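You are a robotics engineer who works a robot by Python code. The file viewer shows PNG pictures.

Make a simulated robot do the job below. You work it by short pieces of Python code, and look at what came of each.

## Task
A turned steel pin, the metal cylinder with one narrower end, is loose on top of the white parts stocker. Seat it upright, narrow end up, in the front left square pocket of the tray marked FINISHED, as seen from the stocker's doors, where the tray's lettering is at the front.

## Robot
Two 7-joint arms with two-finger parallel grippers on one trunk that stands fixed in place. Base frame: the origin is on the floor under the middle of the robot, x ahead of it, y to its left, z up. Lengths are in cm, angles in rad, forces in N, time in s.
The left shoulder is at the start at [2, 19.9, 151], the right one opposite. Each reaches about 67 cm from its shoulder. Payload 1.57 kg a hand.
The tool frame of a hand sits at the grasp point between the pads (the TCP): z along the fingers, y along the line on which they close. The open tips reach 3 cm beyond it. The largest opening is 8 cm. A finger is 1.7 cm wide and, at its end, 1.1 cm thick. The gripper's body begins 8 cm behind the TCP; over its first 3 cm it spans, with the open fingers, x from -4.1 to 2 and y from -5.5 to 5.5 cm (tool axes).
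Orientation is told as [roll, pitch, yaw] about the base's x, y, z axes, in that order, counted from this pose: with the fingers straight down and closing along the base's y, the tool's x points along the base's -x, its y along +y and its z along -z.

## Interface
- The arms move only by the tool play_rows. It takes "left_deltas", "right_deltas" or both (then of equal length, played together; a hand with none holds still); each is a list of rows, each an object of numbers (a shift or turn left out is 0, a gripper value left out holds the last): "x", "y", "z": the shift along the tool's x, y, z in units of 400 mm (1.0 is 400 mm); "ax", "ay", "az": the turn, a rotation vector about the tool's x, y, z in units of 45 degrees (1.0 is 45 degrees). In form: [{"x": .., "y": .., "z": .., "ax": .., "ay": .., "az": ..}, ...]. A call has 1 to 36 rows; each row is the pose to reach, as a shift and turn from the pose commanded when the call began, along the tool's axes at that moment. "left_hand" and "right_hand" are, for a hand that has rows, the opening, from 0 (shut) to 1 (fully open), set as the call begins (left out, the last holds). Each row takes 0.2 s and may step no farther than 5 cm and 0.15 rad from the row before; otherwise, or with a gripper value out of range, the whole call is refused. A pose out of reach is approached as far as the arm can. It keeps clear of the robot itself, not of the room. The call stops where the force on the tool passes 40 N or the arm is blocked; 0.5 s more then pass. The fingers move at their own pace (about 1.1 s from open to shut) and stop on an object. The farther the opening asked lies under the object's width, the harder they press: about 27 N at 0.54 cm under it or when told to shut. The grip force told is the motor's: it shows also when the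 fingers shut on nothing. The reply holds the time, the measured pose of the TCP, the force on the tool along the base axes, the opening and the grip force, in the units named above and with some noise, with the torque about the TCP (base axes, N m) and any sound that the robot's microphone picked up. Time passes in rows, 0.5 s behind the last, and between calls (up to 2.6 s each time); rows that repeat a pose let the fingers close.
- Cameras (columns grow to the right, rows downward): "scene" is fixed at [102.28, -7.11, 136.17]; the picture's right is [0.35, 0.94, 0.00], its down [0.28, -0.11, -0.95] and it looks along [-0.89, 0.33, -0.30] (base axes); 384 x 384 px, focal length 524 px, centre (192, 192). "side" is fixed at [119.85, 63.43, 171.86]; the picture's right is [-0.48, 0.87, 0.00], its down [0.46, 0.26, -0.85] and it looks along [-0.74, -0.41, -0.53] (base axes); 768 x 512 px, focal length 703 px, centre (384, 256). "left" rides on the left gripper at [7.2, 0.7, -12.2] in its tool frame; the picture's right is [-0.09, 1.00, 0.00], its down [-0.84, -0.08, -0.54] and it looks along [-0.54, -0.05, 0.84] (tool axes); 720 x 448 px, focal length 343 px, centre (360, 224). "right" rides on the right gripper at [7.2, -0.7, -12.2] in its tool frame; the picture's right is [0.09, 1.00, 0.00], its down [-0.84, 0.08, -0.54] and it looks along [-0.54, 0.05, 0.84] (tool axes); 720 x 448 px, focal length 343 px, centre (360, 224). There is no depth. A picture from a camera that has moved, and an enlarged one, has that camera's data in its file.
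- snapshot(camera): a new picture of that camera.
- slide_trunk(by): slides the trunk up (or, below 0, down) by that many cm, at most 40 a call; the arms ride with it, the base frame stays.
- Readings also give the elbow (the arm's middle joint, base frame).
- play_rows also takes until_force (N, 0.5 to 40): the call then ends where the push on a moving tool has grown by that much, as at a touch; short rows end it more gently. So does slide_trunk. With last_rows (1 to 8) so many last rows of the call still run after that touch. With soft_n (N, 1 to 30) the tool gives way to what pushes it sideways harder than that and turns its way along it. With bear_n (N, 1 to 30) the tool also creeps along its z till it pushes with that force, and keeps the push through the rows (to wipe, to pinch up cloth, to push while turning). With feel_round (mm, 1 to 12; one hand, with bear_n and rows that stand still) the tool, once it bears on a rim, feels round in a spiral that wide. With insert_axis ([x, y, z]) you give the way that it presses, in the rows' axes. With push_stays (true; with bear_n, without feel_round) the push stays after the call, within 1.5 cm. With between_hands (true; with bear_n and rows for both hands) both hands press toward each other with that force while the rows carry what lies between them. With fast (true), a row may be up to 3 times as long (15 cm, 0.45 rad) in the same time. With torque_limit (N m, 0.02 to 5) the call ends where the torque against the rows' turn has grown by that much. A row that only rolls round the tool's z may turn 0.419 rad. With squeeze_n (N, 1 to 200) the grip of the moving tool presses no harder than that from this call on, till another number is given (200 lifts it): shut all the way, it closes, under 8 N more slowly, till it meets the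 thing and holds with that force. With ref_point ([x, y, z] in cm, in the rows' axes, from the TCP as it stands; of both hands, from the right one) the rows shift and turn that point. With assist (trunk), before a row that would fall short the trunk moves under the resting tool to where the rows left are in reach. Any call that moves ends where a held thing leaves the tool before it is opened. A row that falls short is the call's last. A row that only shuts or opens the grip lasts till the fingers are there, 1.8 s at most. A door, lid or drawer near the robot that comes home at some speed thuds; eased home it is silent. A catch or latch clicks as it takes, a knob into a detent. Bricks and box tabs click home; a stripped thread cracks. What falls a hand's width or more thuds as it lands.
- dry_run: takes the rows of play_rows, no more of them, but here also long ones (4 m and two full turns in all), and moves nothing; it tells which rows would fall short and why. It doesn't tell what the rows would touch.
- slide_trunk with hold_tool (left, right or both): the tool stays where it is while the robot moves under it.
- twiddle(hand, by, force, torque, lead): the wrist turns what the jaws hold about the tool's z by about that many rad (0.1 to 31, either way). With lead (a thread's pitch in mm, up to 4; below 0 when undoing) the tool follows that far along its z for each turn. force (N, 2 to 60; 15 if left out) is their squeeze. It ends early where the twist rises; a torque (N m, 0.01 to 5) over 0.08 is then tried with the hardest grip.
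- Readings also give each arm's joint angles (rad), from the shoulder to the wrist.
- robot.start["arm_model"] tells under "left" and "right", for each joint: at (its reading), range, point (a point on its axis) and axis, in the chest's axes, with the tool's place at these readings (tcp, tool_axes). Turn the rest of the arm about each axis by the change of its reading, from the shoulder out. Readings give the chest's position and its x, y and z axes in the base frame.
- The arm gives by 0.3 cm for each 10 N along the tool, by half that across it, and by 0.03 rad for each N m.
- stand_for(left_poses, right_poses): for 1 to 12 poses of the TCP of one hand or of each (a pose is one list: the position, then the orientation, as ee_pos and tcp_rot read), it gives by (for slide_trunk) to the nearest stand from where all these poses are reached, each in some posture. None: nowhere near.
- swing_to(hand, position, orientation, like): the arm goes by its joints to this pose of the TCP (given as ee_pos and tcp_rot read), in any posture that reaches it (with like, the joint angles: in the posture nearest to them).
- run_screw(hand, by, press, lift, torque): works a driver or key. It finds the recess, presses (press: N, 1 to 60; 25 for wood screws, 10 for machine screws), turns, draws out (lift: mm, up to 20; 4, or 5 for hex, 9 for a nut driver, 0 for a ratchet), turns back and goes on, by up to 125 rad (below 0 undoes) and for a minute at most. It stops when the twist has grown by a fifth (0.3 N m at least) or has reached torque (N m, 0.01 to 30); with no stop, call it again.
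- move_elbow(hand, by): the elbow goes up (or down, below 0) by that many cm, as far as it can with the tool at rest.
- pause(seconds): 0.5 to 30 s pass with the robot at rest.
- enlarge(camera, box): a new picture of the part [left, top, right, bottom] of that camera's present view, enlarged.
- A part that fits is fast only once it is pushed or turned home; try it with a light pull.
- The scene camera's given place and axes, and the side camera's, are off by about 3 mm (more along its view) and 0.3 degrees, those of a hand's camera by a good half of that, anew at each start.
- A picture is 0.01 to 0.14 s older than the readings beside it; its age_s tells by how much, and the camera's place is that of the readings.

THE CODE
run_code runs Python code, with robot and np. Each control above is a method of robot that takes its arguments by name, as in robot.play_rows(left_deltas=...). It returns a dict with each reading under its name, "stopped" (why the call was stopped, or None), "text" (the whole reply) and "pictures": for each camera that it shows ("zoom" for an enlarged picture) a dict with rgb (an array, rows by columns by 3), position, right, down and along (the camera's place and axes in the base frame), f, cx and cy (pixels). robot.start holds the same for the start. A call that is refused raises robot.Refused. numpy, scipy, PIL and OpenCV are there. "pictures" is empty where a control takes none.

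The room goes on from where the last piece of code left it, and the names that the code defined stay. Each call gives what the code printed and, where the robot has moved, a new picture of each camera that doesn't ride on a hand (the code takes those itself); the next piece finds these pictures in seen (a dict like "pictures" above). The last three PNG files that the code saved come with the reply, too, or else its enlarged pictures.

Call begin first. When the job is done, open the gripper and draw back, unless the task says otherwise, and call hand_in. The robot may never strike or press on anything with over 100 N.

Request:
begin()

```text
The code runs in /workdir/runs/start0.
t: 0.0
left_ee_pos: [28.57, 28.16, 132.67]
left_tcp_rot: [0.001, -0.001, 0.0]
left_contact_force: [0.5, 0.4, -0.5]
left_wrist_torque: [-0.02, -0.02, -0.01]
left_grip_width: 7.99
left_finger_force: 0.0
left_joint angles: [0.834, 1.098, -0.553, 2.07, 1.442, -2.011, 0.78]
left_elbow: [12.51, 40.57, 144.35]
right_ee_pos: [34.84, 0.16, 133.86]
right_tcp_rot: [0.001, -0.001, -0.002]
right_contact_force: [0.2, -0.7, -0.3]
right_wrist_torque: [0.03, 0.0, 0.04]
right_grip_width: 7.99
right_finger_force: 0.1
right_joint angles: [1.534, 0.106, -1.36, 1.393, -1.644, 1.768, -1.868]
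right_elbow: [25.9, -19.9, 150.45]
trunk travel left (down, up): [-88.5, 35.5]
chest position: [0.12, 0.0, 151.01]
chest axes: [[1.0, 0.0, 0.0], [0.0, 1.0, 0.0], [0.0, 0.0, 1.0]]
at 0 s; pictures: scene, side
```

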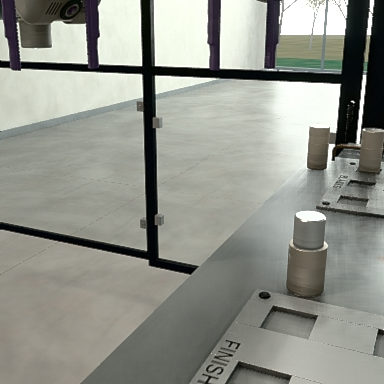

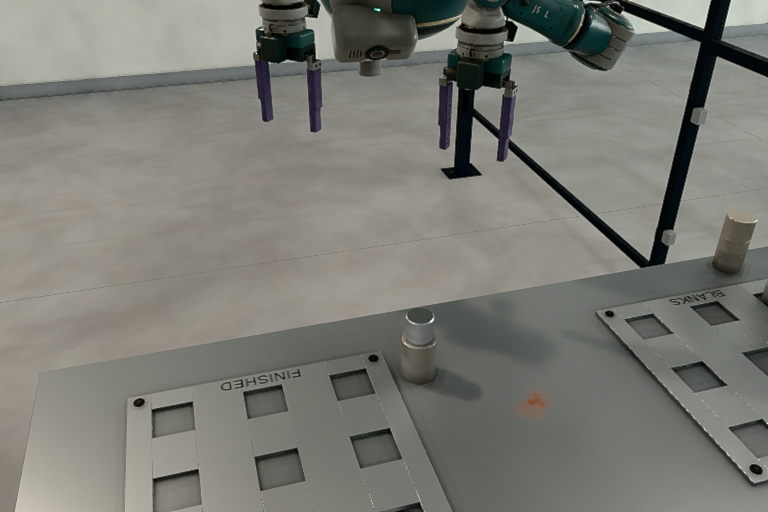

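```python
from PIL import Image
import json
print(robot.start.keys())
for k,v in robot.start['pictures'].items():
    print(k,{a:b for a,b in v.items() if a!='rgb'})
print(robot.start['arm_model'])
def snap(c,name=None):
    r=robot.snapshot(camera=c); p=r['pictures'][c]
    Image.fromarray(p['rgb']).save((name or c)+'.png')
    return p
pl=snap('left');pr=snap('right')
for p in (pl,pr): print({a:b for a,b in p.items() if a!='rgb'})
```

```text
dict_keys(['stopped', 'text', 't', 'left_ee_pos', 'left_tcp_rot', 'left_contact_force', 'left_wrist_torque', 'left_grip_width', 'left_finger_force', 'left_joint angles', 'left_elbow', 'right_ee_pos', 'right_tcp_rot', 'right_contact_force', 'right_wrist_torque', 'right_grip_width', 'right_finger_force', 'right_joint angles', 'right_elbow', 'trunk travel left (down, up)', 'chest position', 'chest axes', 'pictures', 'arm_model'])
scene {'position': array([102.28,  -7.11, 136.17]), 'right': array([0.349 , 0.9371, 0.    ]), 'down': array([ 0.2828, -0.1053, -0.9534]), 'along': array([-0.8934,  0.3327, -0.3018]), 'f': 523.9, 'cx': 192.0, 'cy': 192.0, 'age_s': 0.053}
right {'position': array([ 27.65,  -0.53, 145.82]), 'right': array([-9.140e-02,  9.959e-01, -6.000e-04]), 'down': array([0.8371, 0.0771, 0.5416]), 'along': array([ 0.5394,  0.049 , -0.8406]), 'f': 342.7, 'cx': 360.0, 'cy': 224.0, 'age_s': 0.025}
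left {'position': array([ 21.4 ,  29.  , 144.61]), 'right': array([ 9.210e-02,  9.958e-01, -1.000e-04]), 'down': array([ 0.837 , -0.0775,  0.5418]), 'along': array([ 0.5395, -0.0501, -0.8405]), 'f': 342.7, 'cx': 360.0, 'cy': 224.0, 'age_s': 0.045}
side {'position': array([119.85,  63.43, 171.86]), 'right': array([-0.4844,  0.8748,  0.    ]), 'down': array([ 0.4617,  0.2557, -0.8494]), 'along': array([-0.743 , -0.4115, -0.5278]), 'f': 703.4, 'cx': 384.0, 'cy': 256.0, 'age_s': 0.056}
{'left': {'at': [0.83497, 1.09781, -0.5524, 2.06979, 1.44199, -2.0101, 0.77946], 'range': [[-1.15192, 2.96706], [-0.40143, 2.56563], [-2.56563, 2.56563], [0.03491, 2.51327], [-2.86234, 2.86234], [-2.00713, 2.00713], [-3.00197, 3.00197]], 'point': [[2.0, 13.78, 0.0], [2.0, 19.89, 0.0], [4.42, 26.28, -2.19], [12.48, 40.56, -6.48], [18.96, 37.82, -3.78], [28.63, 28.27, 2.6], [28.63, 28.27, -2.9]], 'axis': [[0.0, -1.0, 0.0], [0.6712, 0.0, 0.7413], [-0.3377, -0.8902, 0.3057], [0.2096, -0.3878, -0.8976], [-0.6441, 0.6359, -0.4251], [-0.7026, -0.7116, 0.0002], [0.0002, 0.0, 1.0]], 'slides': [False, False, False, False, False, False, False], 'tcp': [28.63, 28.27, -18.4], 'tool_axes': [[-1.0, -0.0004, 0.0002], [-0.0004, 1.0, 0.0], [-0.0002, 0.0, -1.0]]}, 'right': {'at': [1.53467, 0.10647, -1.35944, 1.39242, -1.6441, 1.76819, -1.86663], 'range': [[-1.15192, 2.96706], [-0.40143, 2.56563], [-2.56563, 2.56563], [0.03491, 2.51327], [-2.86234, 2.86234], [-2.00713, 2.00713], [-3.00197, 3.00197]], 'point': [[2.0, -13.78, 0.0], [2.0, -19.89, 0.0], [9.13, -20.66, -0.26], [26.06, -19.89, -0.32], [30.59, -13.99, 0.88], [34.89, 0.09, 3.82], [34.89, 0.09, -1.68]], 'axis': [[0.0, -1.0, 0.0], [-0.0361, 0.0, -0.9993], [0.9937, -0.1063, -0.0359], [0.013, -0.2085, 0.9779], [0.286, 0.9379, 0.1962], [-0.9565, 0.2916, 0.0001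], [-0.0001, 0.0001, -1.0]], 'slides': [False, False, False, False, False, False, False], 'tcp': [34.88, 0.1, -17.18], 'tool_axes': [[-1.0, 0.0, 0.0001], [0.0, 1.0, 0.0001], [-0.0001, 0.0001, -1.0]]}}
{'position': array([ 21.4 ,  29.  , 144.61]), 'right': array([ 9.210e-02,  9.958e-01, -1.000e-04]), 'down': array([ 0.837 , -0.0775,  0.5418]), 'along': array([ 0.5395, -0.0501, -0.8405]), 'f': 342.7, 'cx': 360.0, 'cy': 224.0, 'age_s': 0.045}
{'position': array([ 27.65,  -0.53, 145.82]), 'right': array([-9.140e-02,  9.959e-01, -6.000e-04]), 'down': array([0.8371, 0.0771, 0.5416]), 'along': array([ 0.5394,  0.049 , -0.8406]), 'f': 342.7, 'cx': 360.0, 'cy': 224.0, 'age_s': 0.025}
at 0 s; pictures: left.png, right.png
```

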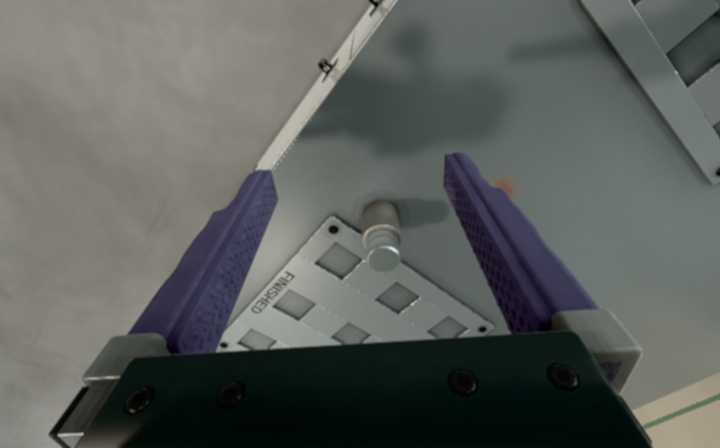

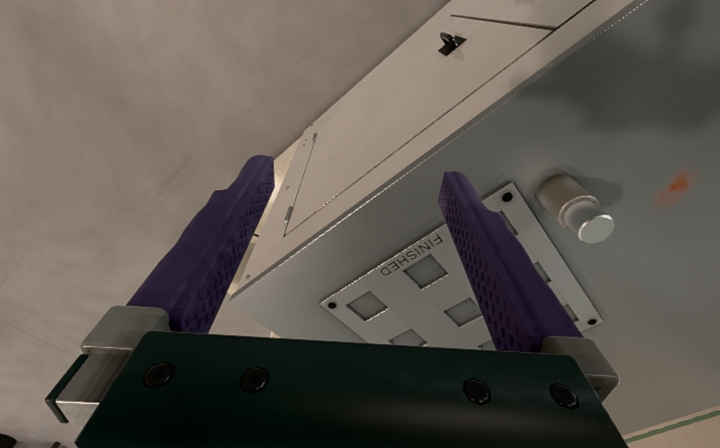

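```python
def ray(p,u,v):
    d=p['along']+p['right']*(u-p['cx'])/p['f']+p['down']*(v-p['cy'])/p['f']
    return np.array(p['position'],float),d/np.linalg.norm(d)
def tri(obs):
    A=np.zeros((3,3));b=np.zeros(3)
    for p,u,v in obs:
        o,d=ray(p,u,v);M=np.eye(3)-np.outer(d,d);A+=M;b+=M@o
    x=np.linalg.solve(A,b)
    return x,[np.round(np.array(proj(p,x))-[u,v],1) for p,u,v in obs]
def proj(p,x):
    d=np.array(x)-p['position'];z=d@p['along']
    return (p['cx']+p['f']*(d@p['right'])/z,p['cy']+p['f']*(d@p['down'])/z)
def onz(p,u,v,z):
    o,d=ray(p,u,v);return o+d*(z-o[2])/d[2]
ps=robot.start['pictures']['side'];pc=robot.start['pictures']['scene']
print('pin top',tri([(pl,383,259),(pr,596,228),(ps,420,316),(pc,310,216)]))
print('screw FR',tri([(pl,333,229),(pr,507,197),(ps,373,358),(pc,264,295)]))
print('screw FL',tri([(pl,224,345),(pr,332,305),(ps,139,403)]))
print('screw BR',tri([(pl,483,329),(pr,592,322)]))
def zoom(c,box,name):
    r=robot.enlarge(camera=c,box=box);p=r['pictures']['zoom'];Image.fromarray(p['rgb']).save(name+'.png');return p
z1=zoom('side',[100,290,460,512],'z1')
z2=zoom('scene',[230,190,370,330],'z2')
z3=zoom('side',[600,190,768,400],'z3')
print(z1['rgb'].shape,z2['rgb'].shape)
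```

```text
pin top (array([ 47.44832737,  29.36140338, 112.30287584]), [array([-0. ,  0.5]), array([1.8, 2.2]), array([ 1.3, -0.1]), array([-2.7,  2.1])])
screw FR (array([ 48.84042629,  22.45851589, 102.88570939]), [array([-0.2,  0.9]), array([0.8, 0.6]), array([ 1.4, -0.3]), array([-1.8,  1.6])])
screw FL (array([ 72.93486485,  -1.49289979, 102.64840567]), [array([ 0.1, -0.2]), array([-0.7,  0.6]), array([0.7, 0.2])])
screw BR (array([ 73.11244775,  46.69157397, 102.4248973 ]), [array([-0.2, -0.5]), array([0.2, 0.5])])
(512, 768, 3) (384, 384, 3)
at 0 s; pictures: z1.png, z2.png, z3.png
```

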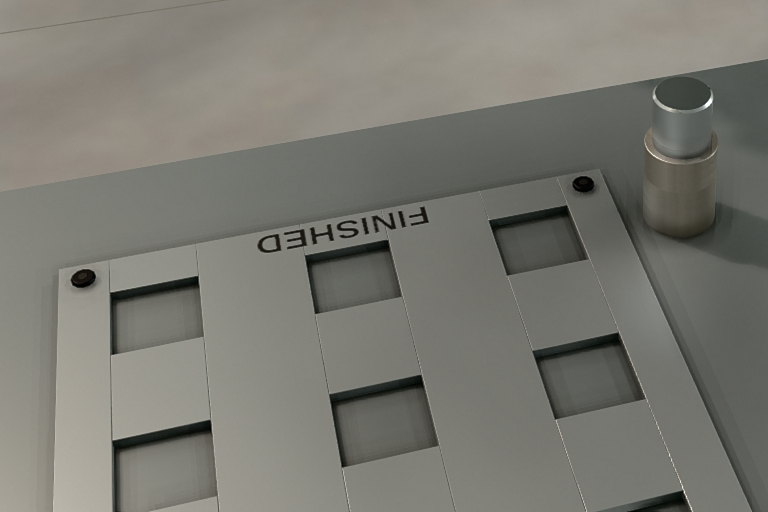

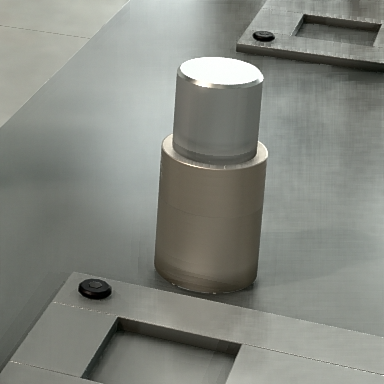

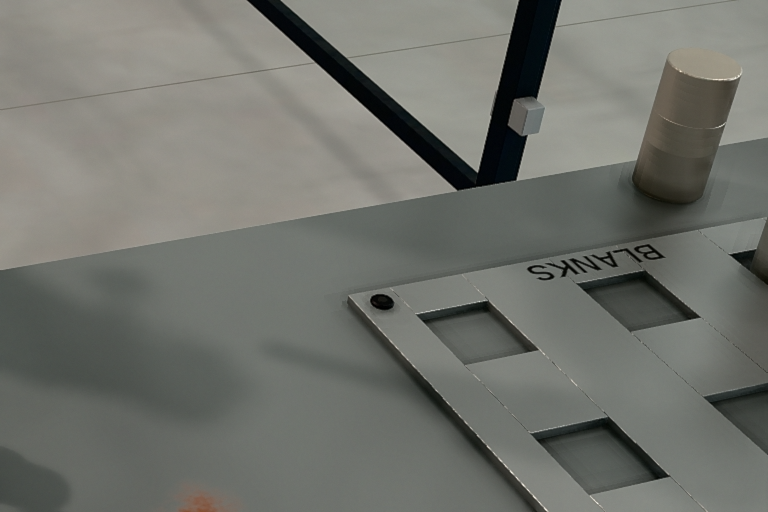

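```python
zl=zoom('left',[300,190,444,280],'zl')
zr=zoom('right',[480,150,660,262],'zr')
zs=zoom('side',[300,295,480,415],'zs')
for p in (zl,zr,zs): print(p['rgb'].shape,{a:b for a,b in p.items() if a!='rgb'})
```

```text
(448, 720, 3) {'position': array([ 21.4 ,  29.  , 144.61]), 'right': array([ 9.210e-02,  9.958e-01, -1.000e-04]), 'down': array([ 0.837 , -0.0775,  0.5418]), 'along': array([ 0.5395, -0.0501, -0.8405]), 'f': 1706.1, 'cx': 300.3, 'cy': 169.2, 'age_s': 0.045}
(448, 720, 3) {'position': array([ 27.65,  -0.53, 145.82]), 'right': array([-9.140e-02,  9.959e-01, -6.000e-04]), 'down': array([0.8371, 0.0771, 0.5416]), 'along': array([ 0.5394,  0.049 , -0.8406]), 'f': 1371.0, 'cx': -480.0, 'cy': 296.0, 'age_s': 0.025}
(512, 768, 3) {'position': array([119.85,  63.43, 171.86]), 'right': array([-0.4844,  0.8748,  0.    ]), 'down': array([ 0.4617,  0.2557, -0.8494]), 'along': array([-0.743 , -0.4115, -0.5278]), 'f': 3001.0, 'cx': 358.4, 'cy': -166.4, 'age_s': 0.056}
at 0 s; pictures: zl.png, zr.png, zs.png
```

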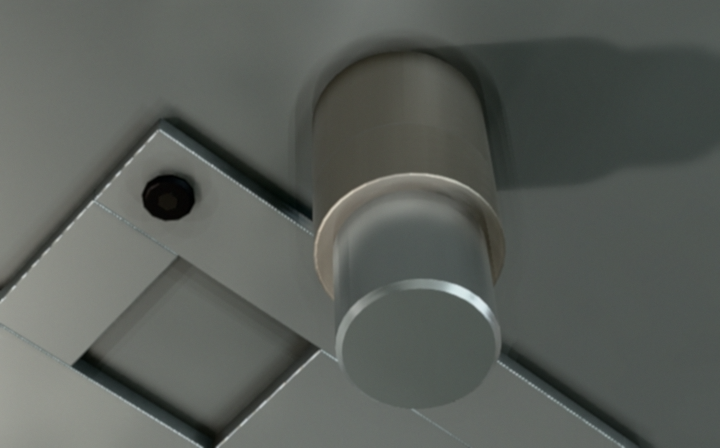

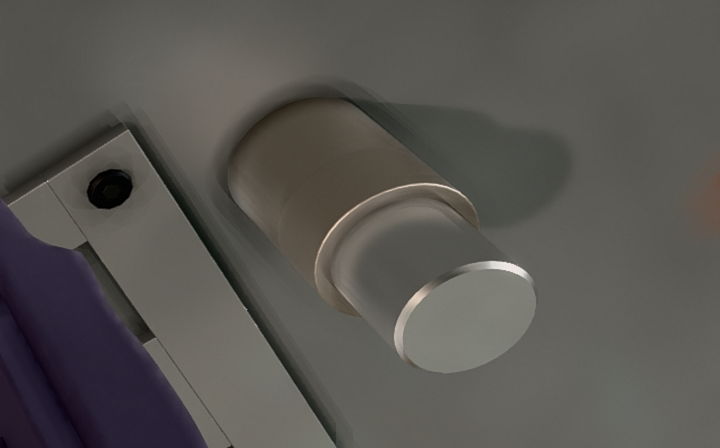

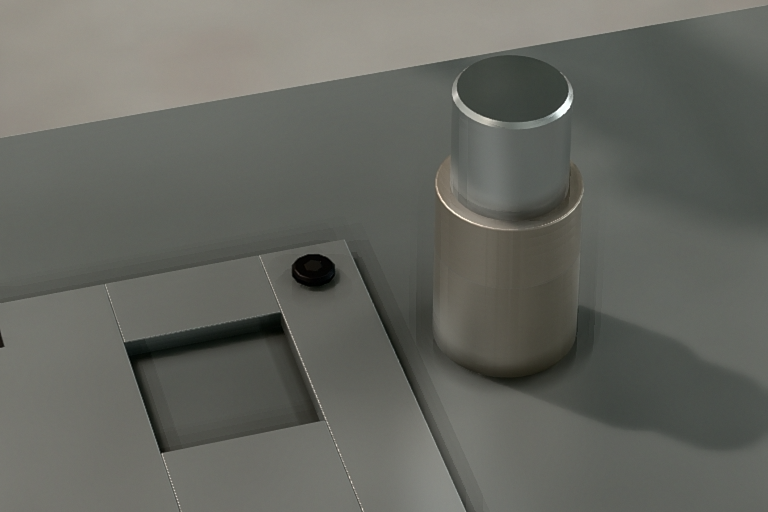

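```python
np.set_printoptions(precision=2,suppress=True)
print('tray corner',tri([(zl,160,129),(zr,128,129),(zs,345,240)]))
A=tri([(zl,178,256),(zr,88,241),(zs,281,313)]);print('pocket front-left',A)
B=tri([(zl,321,349),(zr,157,337),(zs,327,420)]);print('back-left',B)
C=tri([(zl,72,365),(zs,124,342)]);print('front-right',C)
D=tri([(zl,215,449),(zs,162,453)]);print('back-right',D)
print('pin top',tri([(zl,419,348),(zr,469,321),(zs,513,88)]))
print('shoulder',tri([(zl,410,252),(zr,397,250),(zs,509,186)]))
for p,pts in((zl,[(178,256),(321,349),(215,449),(72,365)]),(zs,[(281,313),(327,420),(162,453),(124,342)])):
    q=np.array([onz(p,u,v,102.5) for u,v in pts]);print(q,q.mean(0),np.linalg.norm(q-np.roll(q,1,0),axis=1))
print('body dia',148/3001*((np.array([47.4,29.3,108.5])-zs['position'])@zs['along']),'top dia',122/3001*((np.array([47.4,29.3,112])-zs['position'])@zs['along']))
print('blank',tri([(ps,741,217),(pc,319,126)]))
print('table edge',[onz(ps,u,v,101.8) for u,v in[(40,373),(400,312),(768,247)]])
print('fence post',tri([(ps,698,116),(pc,158,122)]),tri([(ps,668,237),(pc,159,221)]))
from scipy.spatial.transform import Rotation as Rot
R0=np.diag([-1.,1,-1])
def Rm(rpy): return Rot.from_euler('xyz',rpy).as_matrix()@R0
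def rpy_of(R): return Rot.from_matrix(R@R0.T).as_euler('xyz')
for th in (20,30,45,60):
  for flip in (0,1):
    R=Rm([0,-np.radians(th),0])@Rot.from_rotvec([0,0,np.pi*flip]).as_matrix()
    o=list(rpy_of(R))
    r=robot.stand_for(left_poses=[[47.4,29.3,107.5]+o,[54,22.5,107.5]+o,[54,22.5,112]+o,[42,29.3,116]+o])
    print(th,flip,r['text'])
```

```text
tray corner (array([ 46.66,  22.47, 102.51]), [array([-3.9,  0.1]), array([-0.1,  1.5]), array([2.8, 1.2])])
pocket front-left (array([ 51.19,  22.45, 102.53]), [array([-2.2,  0.3]), array([-1.3,  1.2]), array([2.9, 0.6])])
back-left (array([ 55.12,  26.46, 102.54]), [array([-2.2, -1. ]), array([-0.1,  1.7]), array([1.8, 0.6])])
front-right (array([ 55.15,  18.5 , 102.53]), [array([-3.3,  1.8]), array([2.6, 1.6])])
back-right (array([ 59.11,  22.56, 102.52]), [array([-4. ,  2.1]), array([3.6, 2. ])])
pin top (array([ 47.51,  29.33, 112.32]), [array([-5.4,  0.4]), array([0.8, 1.4]), array([3.1, 1.4])])
shoulder (array([ 47.53,  29.35, 108.26]), [array([-4.3, -0.6]), array([-1.1,  2.3]), array([3.9, 0.6])])
[[ 51.21  22.5  102.5 ]
 [ 55.2   26.52 102.5 ]
 [ 59.06  22.69 102.5 ]
 [ 55.12  18.6  102.5 ]] [ 55.15  22.58 102.5 ] [5.53 5.66 5.43 5.68]
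[[ 51.19  22.32 102.5 ]
 [ 55.09  26.37 102.5 ]
 [ 59.08  22.4  102.5 ]
 [ 55.11  18.36 102.5 ]] [ 55.12  22.36 102.5 ] [5.58 5.62 5.63 5.67]
body dia 4.99660294701766 top dia 4.043722847717427
blank (array([ -4.74,  65.62, 112.99]), [array([-0.1, -0.9]), array([0.3, 0.6])])
table edge [array([ 74.9, -20. , 101.8]), array([ 35.45,  19.75, 101.8 ]), array([-17.49,  71.94, 101.8 ])]
fence post (array([-85.91,  49.34, 101.7 ]), [array([-0.1, -0.2]), array([0.1, 0.2])]) (array([-87.43,  49.28,  61.61]), [array([-0. ,  0.7]), array([-0.2, -0.4])])
20 0 by: None
20 1 by: None
30 0 by: -20.0
30 1 by: -20.0
45 0 by: -20.0
45 1 by: -20.0
60 0 by: -20.0
60 1 by: -20.0
at 0 s; pictures: scene, side
```

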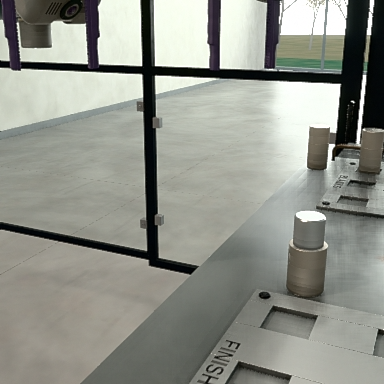

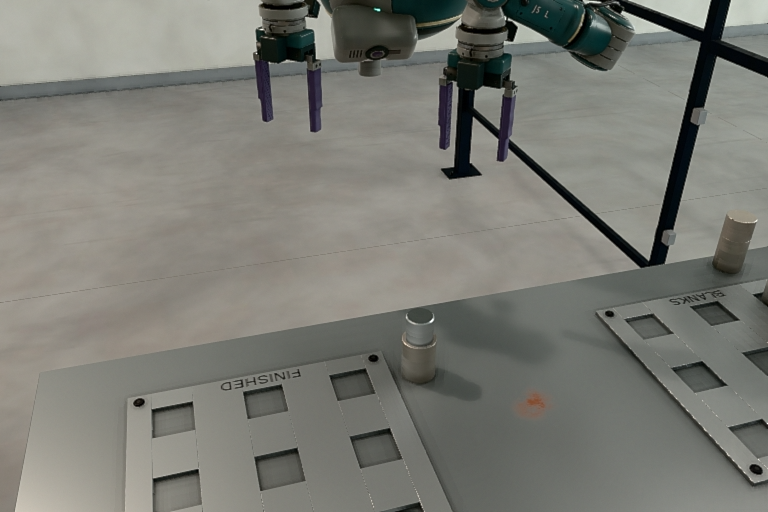

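```python
last=robot.start
def show(r,h='left'):
    print('t',r['t'],'stopped',r['stopped'],'pos',np.array(r[h+'_ee_pos']),'rot',np.round(r[h+'_tcp_rot'],3).tolist(),'F',r[h+'_contact_force'],'T',r[h+'_wrist_torque'],'w',r[h+'_grip_width'],'ff',r[h+'_finger_force'])
    print('   joints',r[h+'_joint angles'],'elbow',r[h+'_elbow'],'chest',r.get('chest position'))
def rows_to(p0,Ra,p1,Rb,step=2.0,astep=0.08,hold=0):
    dp=Ra.T@(np.array(p1,float)-np.array(p0,float)); rv=Rot.from_matrix(Ra.T@Rb).as_rotvec()
    n=int(max(1,np.ceil(np.linalg.norm(dp)/step),np.ceil(np.linalg.norm(rv)/astep)))
    rows=[]
    for i in list(range(1,n+1))+[n]*hold:
        a=dp*i/n/40; b=rv*i/n/(np.pi/4)
        rows.append(dict(x=float(a[0]),y=float(a[1]),z=float(a[2]),ax=float(b[0]),ay=float(b[1]),az=float(b[2])))
    return rows
def pose(r,h='left'): return np.array(r[h+'_ee_pos'],float),Rm(r[h+'_tcp_rot'])
RG=Rm([0,-np.pi/4,0])
p0,Ra=pose(last)
rows=rows_to(p0,Ra,[38,29.35,137],RG,step=1.5,astep=0.06,hold=1)
print(robot.dry_run(left_deltas=rows)['text'])
```

```text
every row is in reach
at 0 s; pictures: scene, side
```

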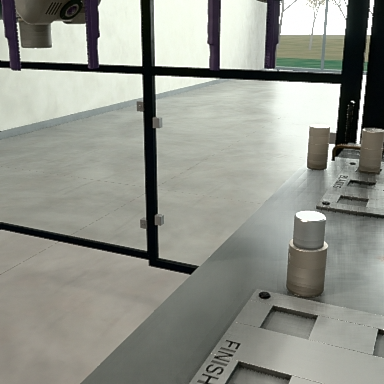

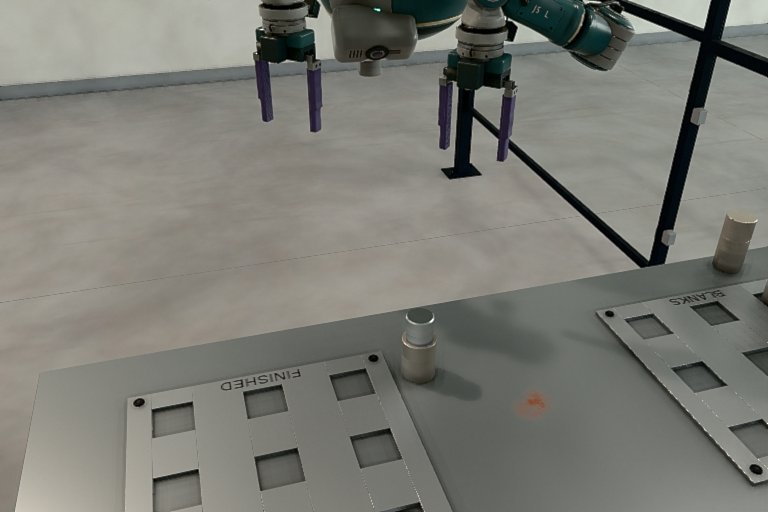

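```python
last=robot.play_rows(left_deltas=rows,left_hand=1.0);show(last)
last=robot.slide_trunk(by=-10);show(last);show(last,'right')
pl2=snap('left')
```

```text
t 3.2 stopped None pos [ 37.96  29.58 136.91] rot [-0.004, -0.784, 0.005] F [0.3, 0.0, -0.2] T [-0.03, 0.01, 0.02] w 7.99 ff 0.2
   joints [0.548, 1.445, -0.468, 2.32, 0.962, -1.173, 0.895] elbow [6.12, 43.37, 149.04] chest [0.05, -0.03, 151.13]
t 5.2 stopped None pos [ 38.04  29.36 126.95] rot [-0.005, -0.784, 0.005] F [0.3, -0.4, 0.0] T [0.01, 0.01, -0.03] w 7.99 ff 0.1
   joints [0.651, 1.463, -0.578, 2.318, 0.965, -1.155, 0.908] elbow [6.25, 43.27, 139.03] chest [-0.14, -0.01, 141.22]
t 5.2 stopped None pos [ 34.82   0.04 123.81] rot [0.001, -0.001, -0.002] F [-0.2, 0.2, -1.0] T [0.03, 0.01, -0.03] w 7.99 ff 0.0
   joints [1.534, 0.106, -1.367, 1.391, -1.642, 1.761, -1.868] elbow [26.13, -19.88, 140.8] chest [-0.14, -0.01, 141.22]
at 5 s; pictures: scene, side, left.png
```

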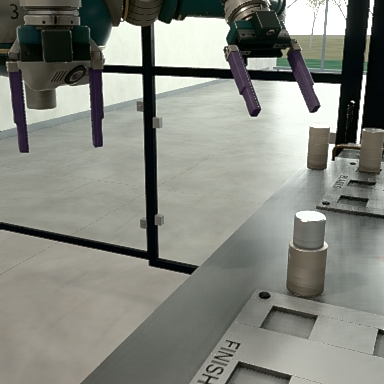

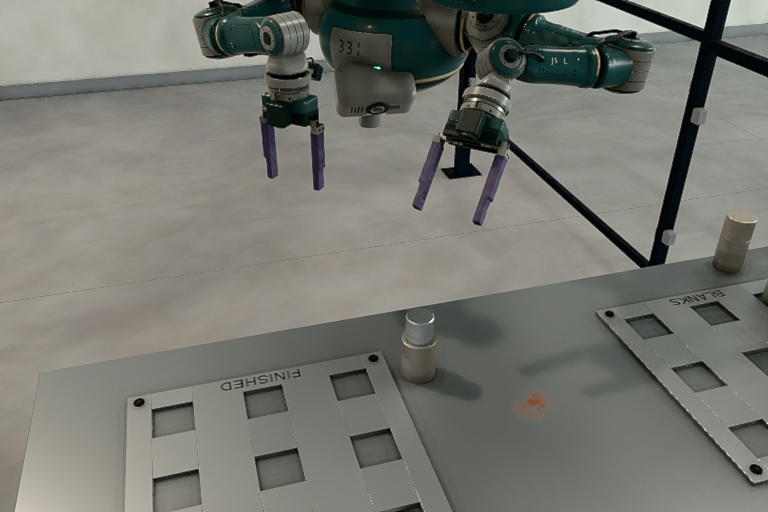

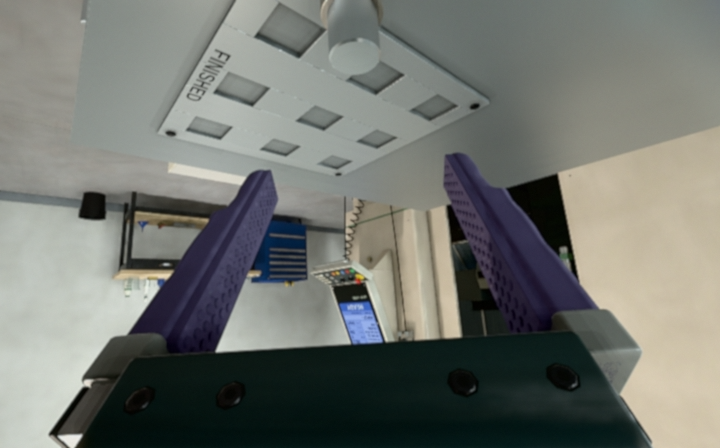

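```python
last=robot.slide_trunk(by=-10);show(last);show(last,'right')
pl3=snap('left')
print(proj(pl3,[55.14,22.5,102.5]),proj(pl3,[47.5,29.35,102]),proj(pl3,[47.5,29.35,112.3]))
zl3=zoom('left',[200,20,440,169],'zl3')
zl3b=zoom('left',[230,100,470,249],'zl3b')
```

```text
t 7.0 stopped None pos [ 38.06  29.54 117.  ] rot [-0.004, -0.784, 0.005] F [-0.1, 0.1, -0.4] T [-0.01, 0.01, -0.03] w 7.99 ff 0.1
   joints [0.604, 1.454, -0.517, 2.318, 0.97, -1.169, 0.897] elbow [6.29, 43.4, 128.78] chest [-0.03, -0.01, 131.01]
t 7.0 stopped None pos [ 34.97   0.1  113.78] rot [0.001, -0.001, -0.002] F [1.5, -0.1, -0.4] T [0.05, -0.01, -0.02] w 7.99 ff 0.1
   joints [1.534, 0.106, -1.361, 1.391, -1.644, 1.765, -1.868] elbow [25.94, -19.99, 130.62] chest [-0.03, -0.01, 131.01]
(np.float64(290.460252338662), np.float64(119.86489671238778)) (np.float64(352.1207853591256), np.float64(55.976939568020356)) (np.float64(360.6806039973415), np.float64(182.15353970264297))
at 7 s; pictures: scene, side, left.png, zl3.png, zl3b.png
```

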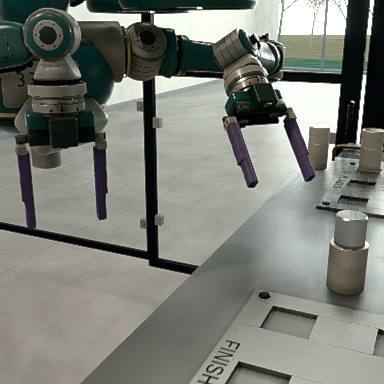

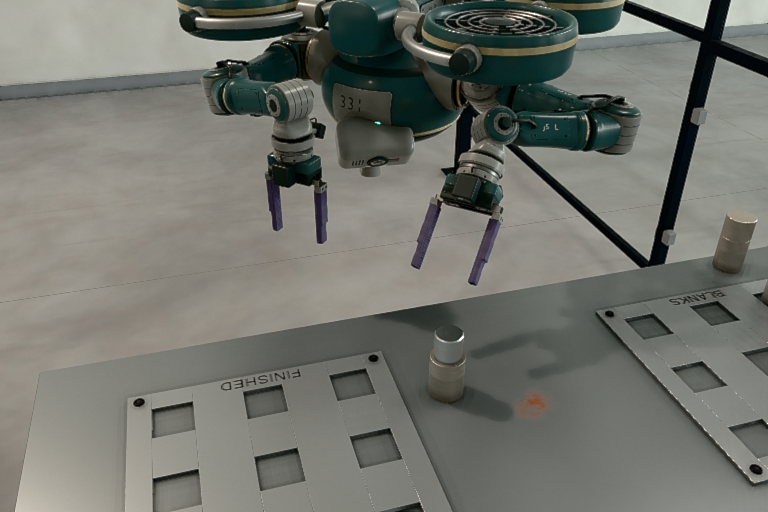

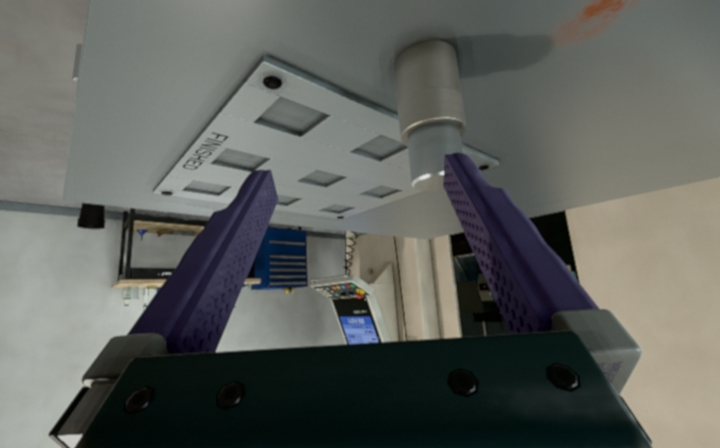

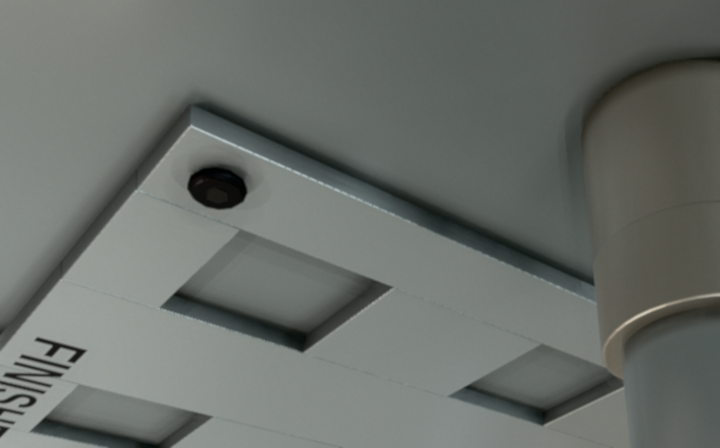

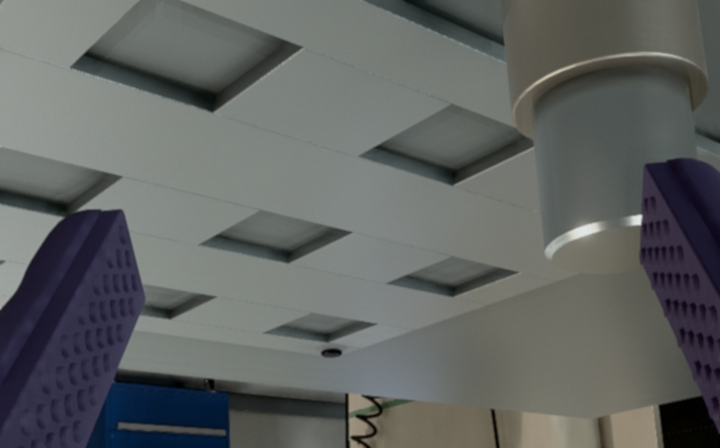

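```python
a=seen['side'];
print('pin top now',tri([(seen['side'],449,333),(seen['scene'],351,215),(pl3,432,182)]))
za=zoom('side',[330,305,510,425],'za')
last=robot.pause(seconds=3);show(last);print(last['text'])
zb=zoom('side',[330,305,510,425],'zb')
print('diff',np.abs(za['rgb'].astype(int)-zb['rgb']).mean(), (np.abs(za['rgb'].astype(int)-zb['rgb']).max(2)>40).sum())
zc=zoom('scene',[250,195,384,329],'zc')
zl4=zoom('left',[240,25,520,199],'zl4')
```

```text
pin top now (array([ 49.22,  34.63, 112.42]), [array([1.3, 0.3]), array([-1.4,  1.8]), array([0.2, 3.6])])
t 10.0 stopped None pos [ 38.06  29.54 116.95] rot [-0.005, -0.784, 0.005] F [0.1, -0.4, -0.1] T [-0.04, 0.04, 0.03] w 7.99 ff 0.0
   joints [0.602, 1.454, -0.518, 2.318, 0.969, -1.169, 0.899] elbow [6.29, 43.4, 128.78] chest [-0.03, -0.01, 131.0]
t: 10.0
left_ee_pos: [38.06, 29.54, 116.95]
left_tcp_rot: [-0.005, -0.784, 0.005]
left_contact_force: [0.1, -0.4, -0.1]
left_mean force: [-0.03, -0.04, -0.09]
left_wrist_torque: [-0.04, 0.04, 0.03]
left_grip_width: 7.99
left_finger_force: 0.0
left_joint angles: [0.602, 1.454, -0.518, 2.318, 0.969, -1.169, 0.899]
left_elbow: [6.29, 43.4, 128.78]
right_ee_pos: [34.97, 0.1, 113.73]
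right_tcp_rot: [0.001, -0.001, -0.002]
right_contact_force: [0.5, 0.8, -0.1]
right_mean force: [-0.04, 0.0, 0.1]
right_wrist_torque: [-0.01, -0.01, 0.01]
right_grip_width: 7.99
right_finger_force: 0.2
right_joint angles: [1.532, 0.106, -1.363, 1.391, -1.646, 1.765, -1.868]
right_elbow: [25.94, -19.99, 130.62]
trunk travel left (down, up): [-68.5, 55.5]
chest position: [-0.03, -0.01, 131.0]
chest axes: [[1.0, 0.0, 0.0], [0.0, 1.0, 0.0], [0.0, 0.0, 1.0]]
diff 6.546326531304254 13354
at 10 s; pictures: scene, side, zb.png, zc.png, zl4.png
```

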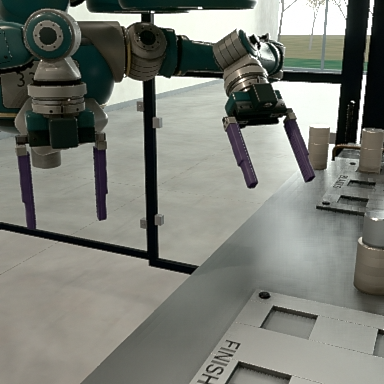

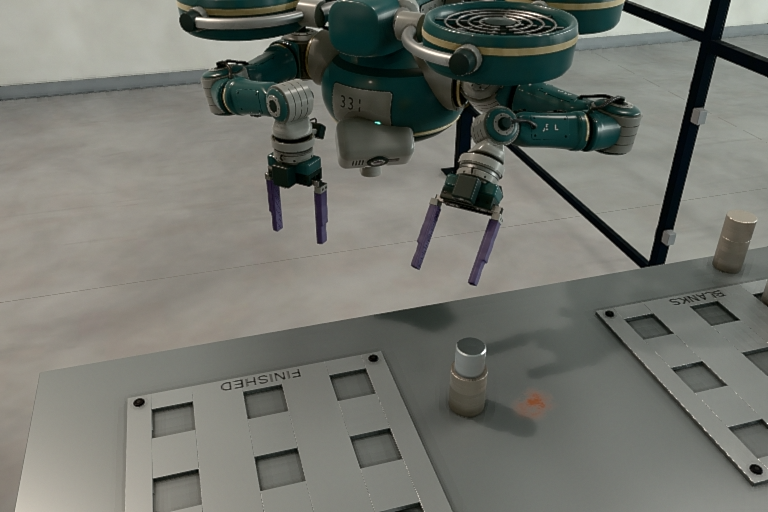

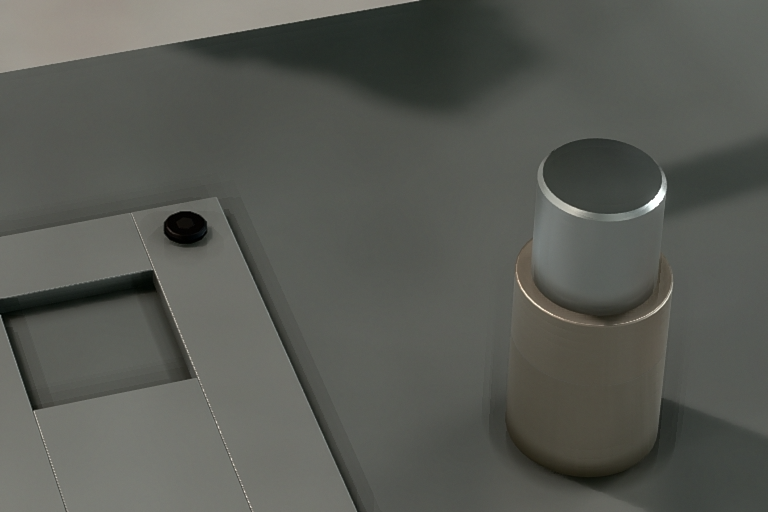

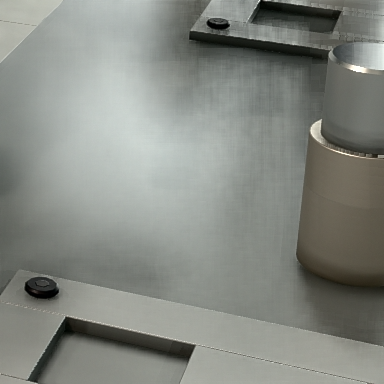

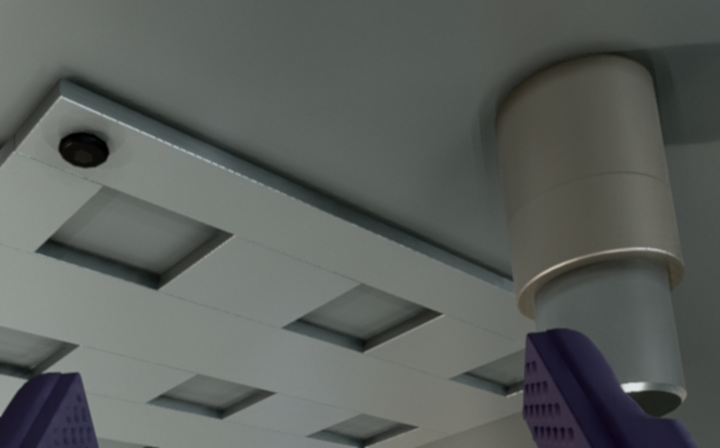

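```python
print('top',onz(zb,602,176,112.35),tri([(zb,602,176),(zl4,636,401)]))
last=robot.pause(seconds=0.5);print(last['t'])
zb2=zoom('side',[330,305,510,425],'zb2')
print('diff',np.abs(zb2['rgb'].astype(int)-zb['rgb']).mean(), (np.abs(zb2['rgb'].astype(int)-zb['rgb']).max(2)>40).sum())
```

```text
top [ 50.35  38.16 112.35] (array([ 49.98,  38.5 , 112.15]), [array([14.1,  1.9]), array([-15.7,   3. ])])
10.6
diff 0.8881403605143229 0
at 11 s; pictures: scene, side, zb2.png
```

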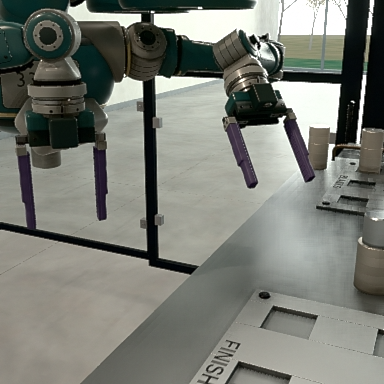

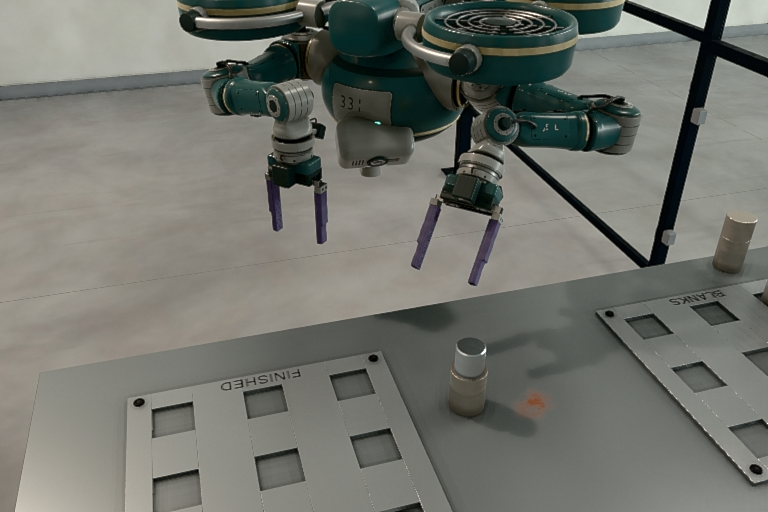

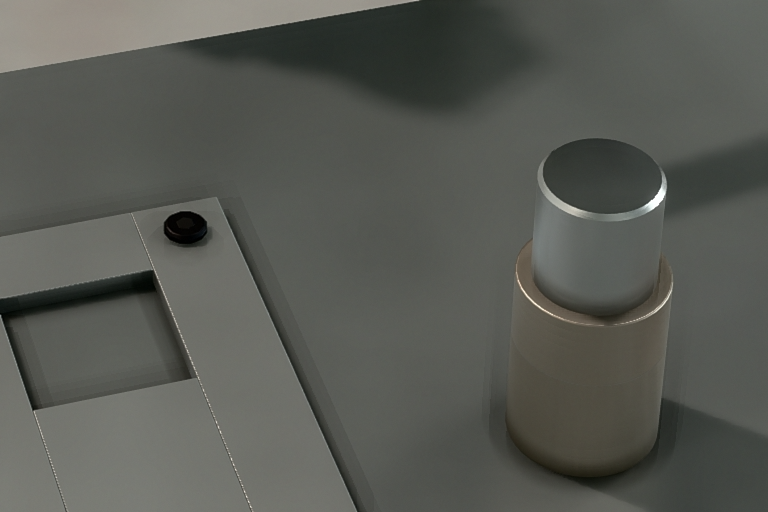

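```python
p0,Ra=pose(last)
rows=rows_to(p0,Ra,[42.0,38.25,115.0],RG,step=1.2,hold=2)
print(robot.dry_run(left_deltas=rows)['text'])
last=robot.play_rows(left_deltas=rows);show(last)
pl5=snap('left')
zl5=zoom('left',[200,30,520,229],'zl5')
zb3=zoom('side',[330,305,510,425],'zb3')
```

```text
every row is in reach
t 12.9 stopped None pos [ 41.98  38.26 114.99] rot [0.006, -0.789, -0.004] F [-0.2, 0.7, -0.5] T [0.02, 0.0, 0.01] w 7.99 ff 0.0
   joints [0.541, 1.497, -0.546, 1.897, 1.169, -0.864, 0.487] elbow [5.34, 43.62, 129.43] chest [-0.03, -0.01, 131.0]
at 13 s; pictures: scene, side, left.png, zl5.png, zb3.png
```

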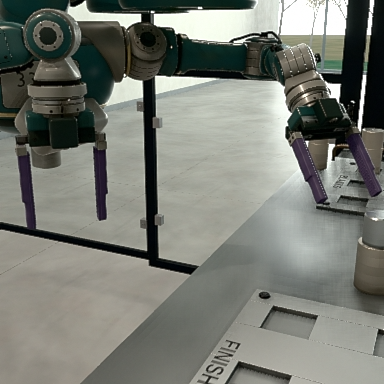

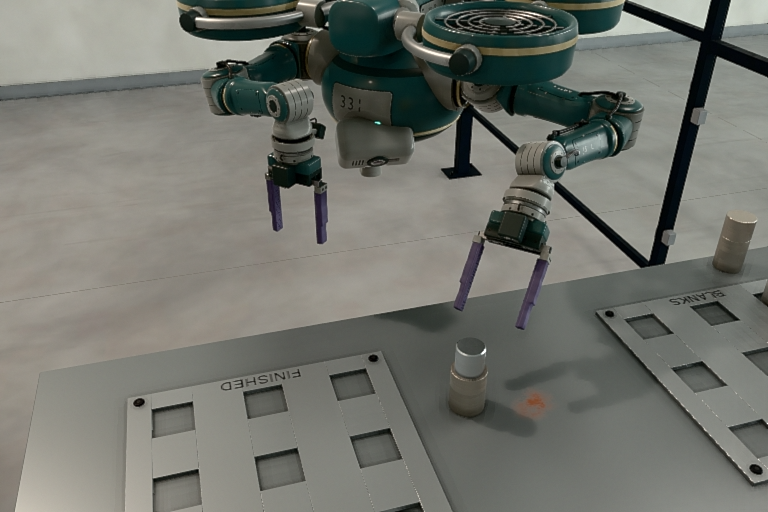

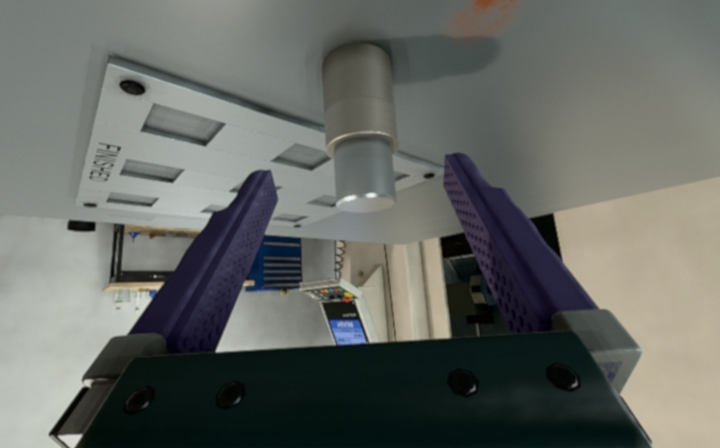

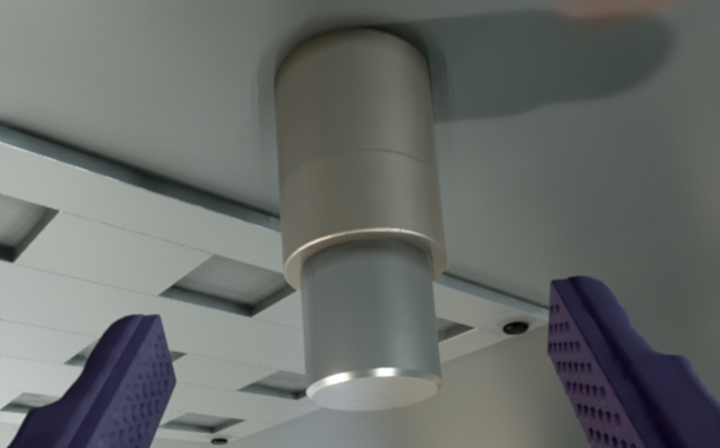

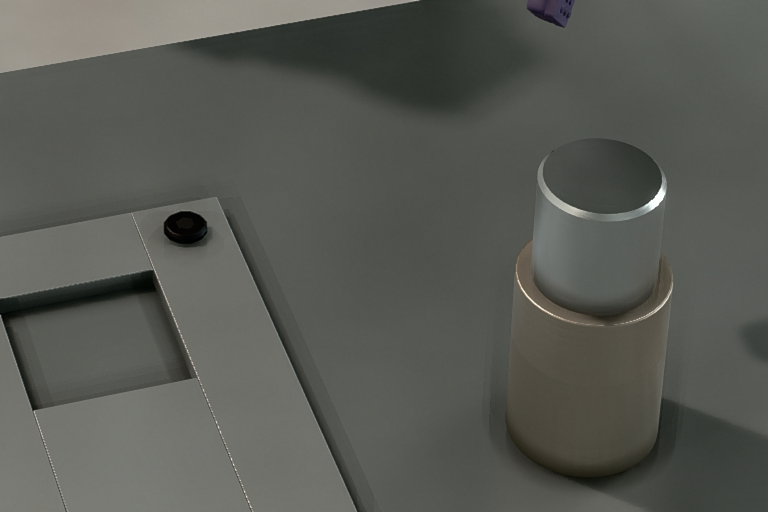

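```python
import cv2
print('top',tri([(zb3,602,176),(zl5,374,392)]))
print('shoulder',tri([(zb3,594,277),(zl5,365,266)]))
# pocket from zl3, zl4, zl, zs
for nm,obs in dict(A=[(zl,178,256),(zl3,240,229),(zl4,104,186),(zs,281,313)],B=[(zl,321,349),(zl3,392,287),(zl4,234,235),(zs,327,420)],C=[(zl,72,365),(zl3,161,307),(zl4,35,252),(zs,124,342)],D=[(zl3,303,352),(zl4,158,289),(zs,162,453)]).items():
    print(nm,tri(obs))
for z in (102.5,101.9,101.7,101.5): print(z,proj(zl3,[59.1,22.5,z]),proj(zl3,[46.66,22.47,z]),proj(zs,[51.19,22.45,z]))
def overlay(p,c,name,zb=101.7,axis=(0,0,1),pocket=True):
    im=np.ascontiguousarray(p['rgb'].copy());t=np.linspace(0,2*np.pi,48)
    for r,z in ((2.5,zb),(2.5,zb+6.55),(2.0,zb+10.45),(1.85,zb+10.6)):
        for a in t:
            u,v=proj(p,[c[0]+r*np.cos(a),c[1]+r*np.sin(a),z]);cv2.circle(im,(int(round(u)),int(round(v))),1,(255,0,0),-1)
    if pocket:
        for dx,dy in((3.96,0),(0,3.96),(-3.96,0),(0,-3.96)):
            u,v=proj(p,[55.14+dx,22.48+dy,102.52]);cv2.circle(im,(int(round(u)),int(round(v))),2,(0,255,0),-1)
    Image.fromarray(im).save(name+'.png')
overlay(zl5,(50.35,38.25),'o1');overlay(zb3,(50.35,38.25),'o2')
```

```text
top (array([ 50.3 ,  38.24, 112.28]), [array([2.4, 1.7]), array([-2.9,  1.3])])
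shoulder (array([ 50.36,  38.26, 108.24]), [array([2. , 1.3]), array([-2.4,  0.9])])
A (array([ 51.23,  22.52, 102.46]), [array([ 0.4, -0.1]), array([-2.4,  2.5]), array([-3. ,  0.8]), array([4. , 3.5])])
B (array([ 55.14,  26.51, 102.49]), [array([-0.6, -1.5]), array([-1. ,  2.1]), array([-1.5,  1. ]), array([2.8, 2.6])])
C (array([ 55.18,  18.62, 102.44]), [array([0.9, 0.4]), array([-3.8,  2.4]), array([-3. ,  1.4]), array([5.2, 5.2])])
D (array([ 59.1 ,  22.59, 102.44]), [array([-1.6,  0.8]), array([-2.4,  1.6]), array([4.5, 3.8])])
102.5 (np.float64(299.04997443749335), np.float64(354.4085289253191)) (np.float64(183.12731446242128), np.float64(129.3069288555792)) (np.float64(283.9995926262096), np.float64(314.2694842473327))
101.9 (np.float64(298.6293833161257), np.float64(339.5340418448454)) (np.float64(183.0854998023857), np.float64(108.618265313422)) (np.float64(284.224407038692), np.float64(327.41049451302433))
101.7 (np.float64(298.4898177847493), np.float64(334.59821322680915)) (np.float64(183.07165356977885), np.float64(101.76755679425105)) (np.float64(284.29904356096506), np.float64(331.77320104306943))
101.5 (np.float64(298.3505662320409), np.float64(329.6734886749409)) (np.float64(183.05785295207124), np.float64(94.93941718524536)) (np.float64(284.37353003358845), np.float64(336.12713676539147))
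at 13 s; pictures: o1.png, o2.png
```

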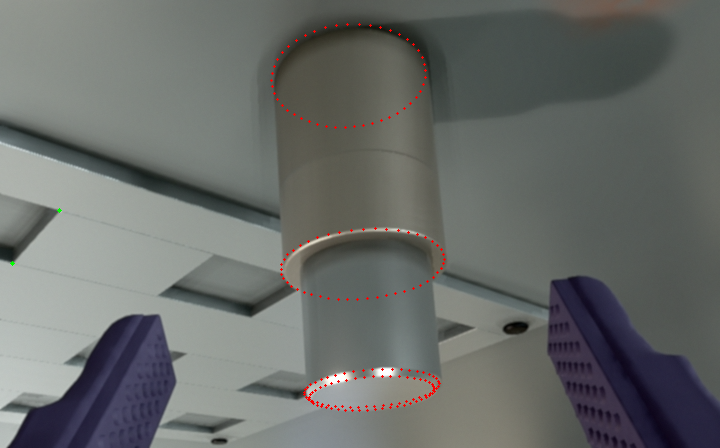

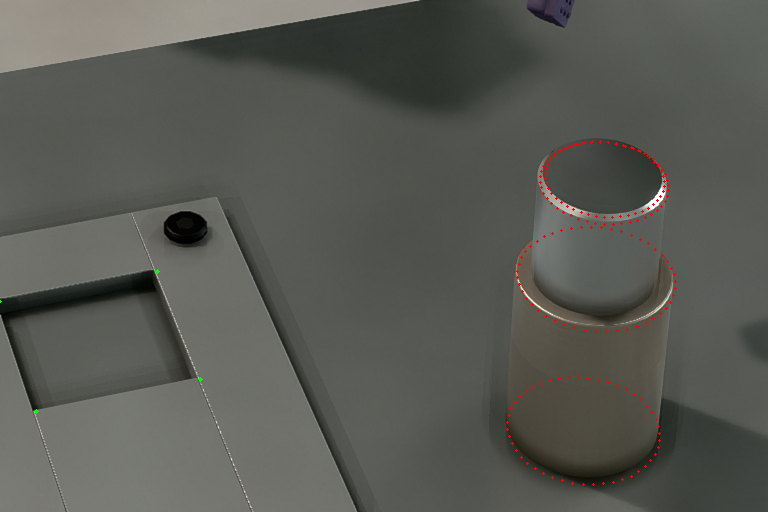

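```python
p0,Ra=pose(last)
rows=rows_to(p0,Ra,[50.3,38.25,106.9],RG,step=0.8,hold=2)
print(robot.dry_run(left_deltas=rows)['text'])
last=robot.play_rows(left_deltas=rows,until_force=4);show(last)
pl6=snap('left')
zb4=zoom('side',[330,305,510,425],'zb4')
overlay(pl6,(50.3,38.25),'o1',zb=101.75)
```

```text
every row is in reach
t 18.1 stopped None pos [ 50.36  38.26 106.84] rot [-0.006, -0.783, 0.0] F [-0.6, -0.2, -0.1] T [0.04, -0.02, 0.0] w 7.99 ff 0.1
   joints [0.73, 0.986, -0.649, 1.344, 0.995, -0.853, 0.182] elbow [13.13, 39.18, 121.57] chest [-0.03, -0.01, 131.0]
at 18 s; pictures: scene, side, left.png, zb4.png, o1.png
```

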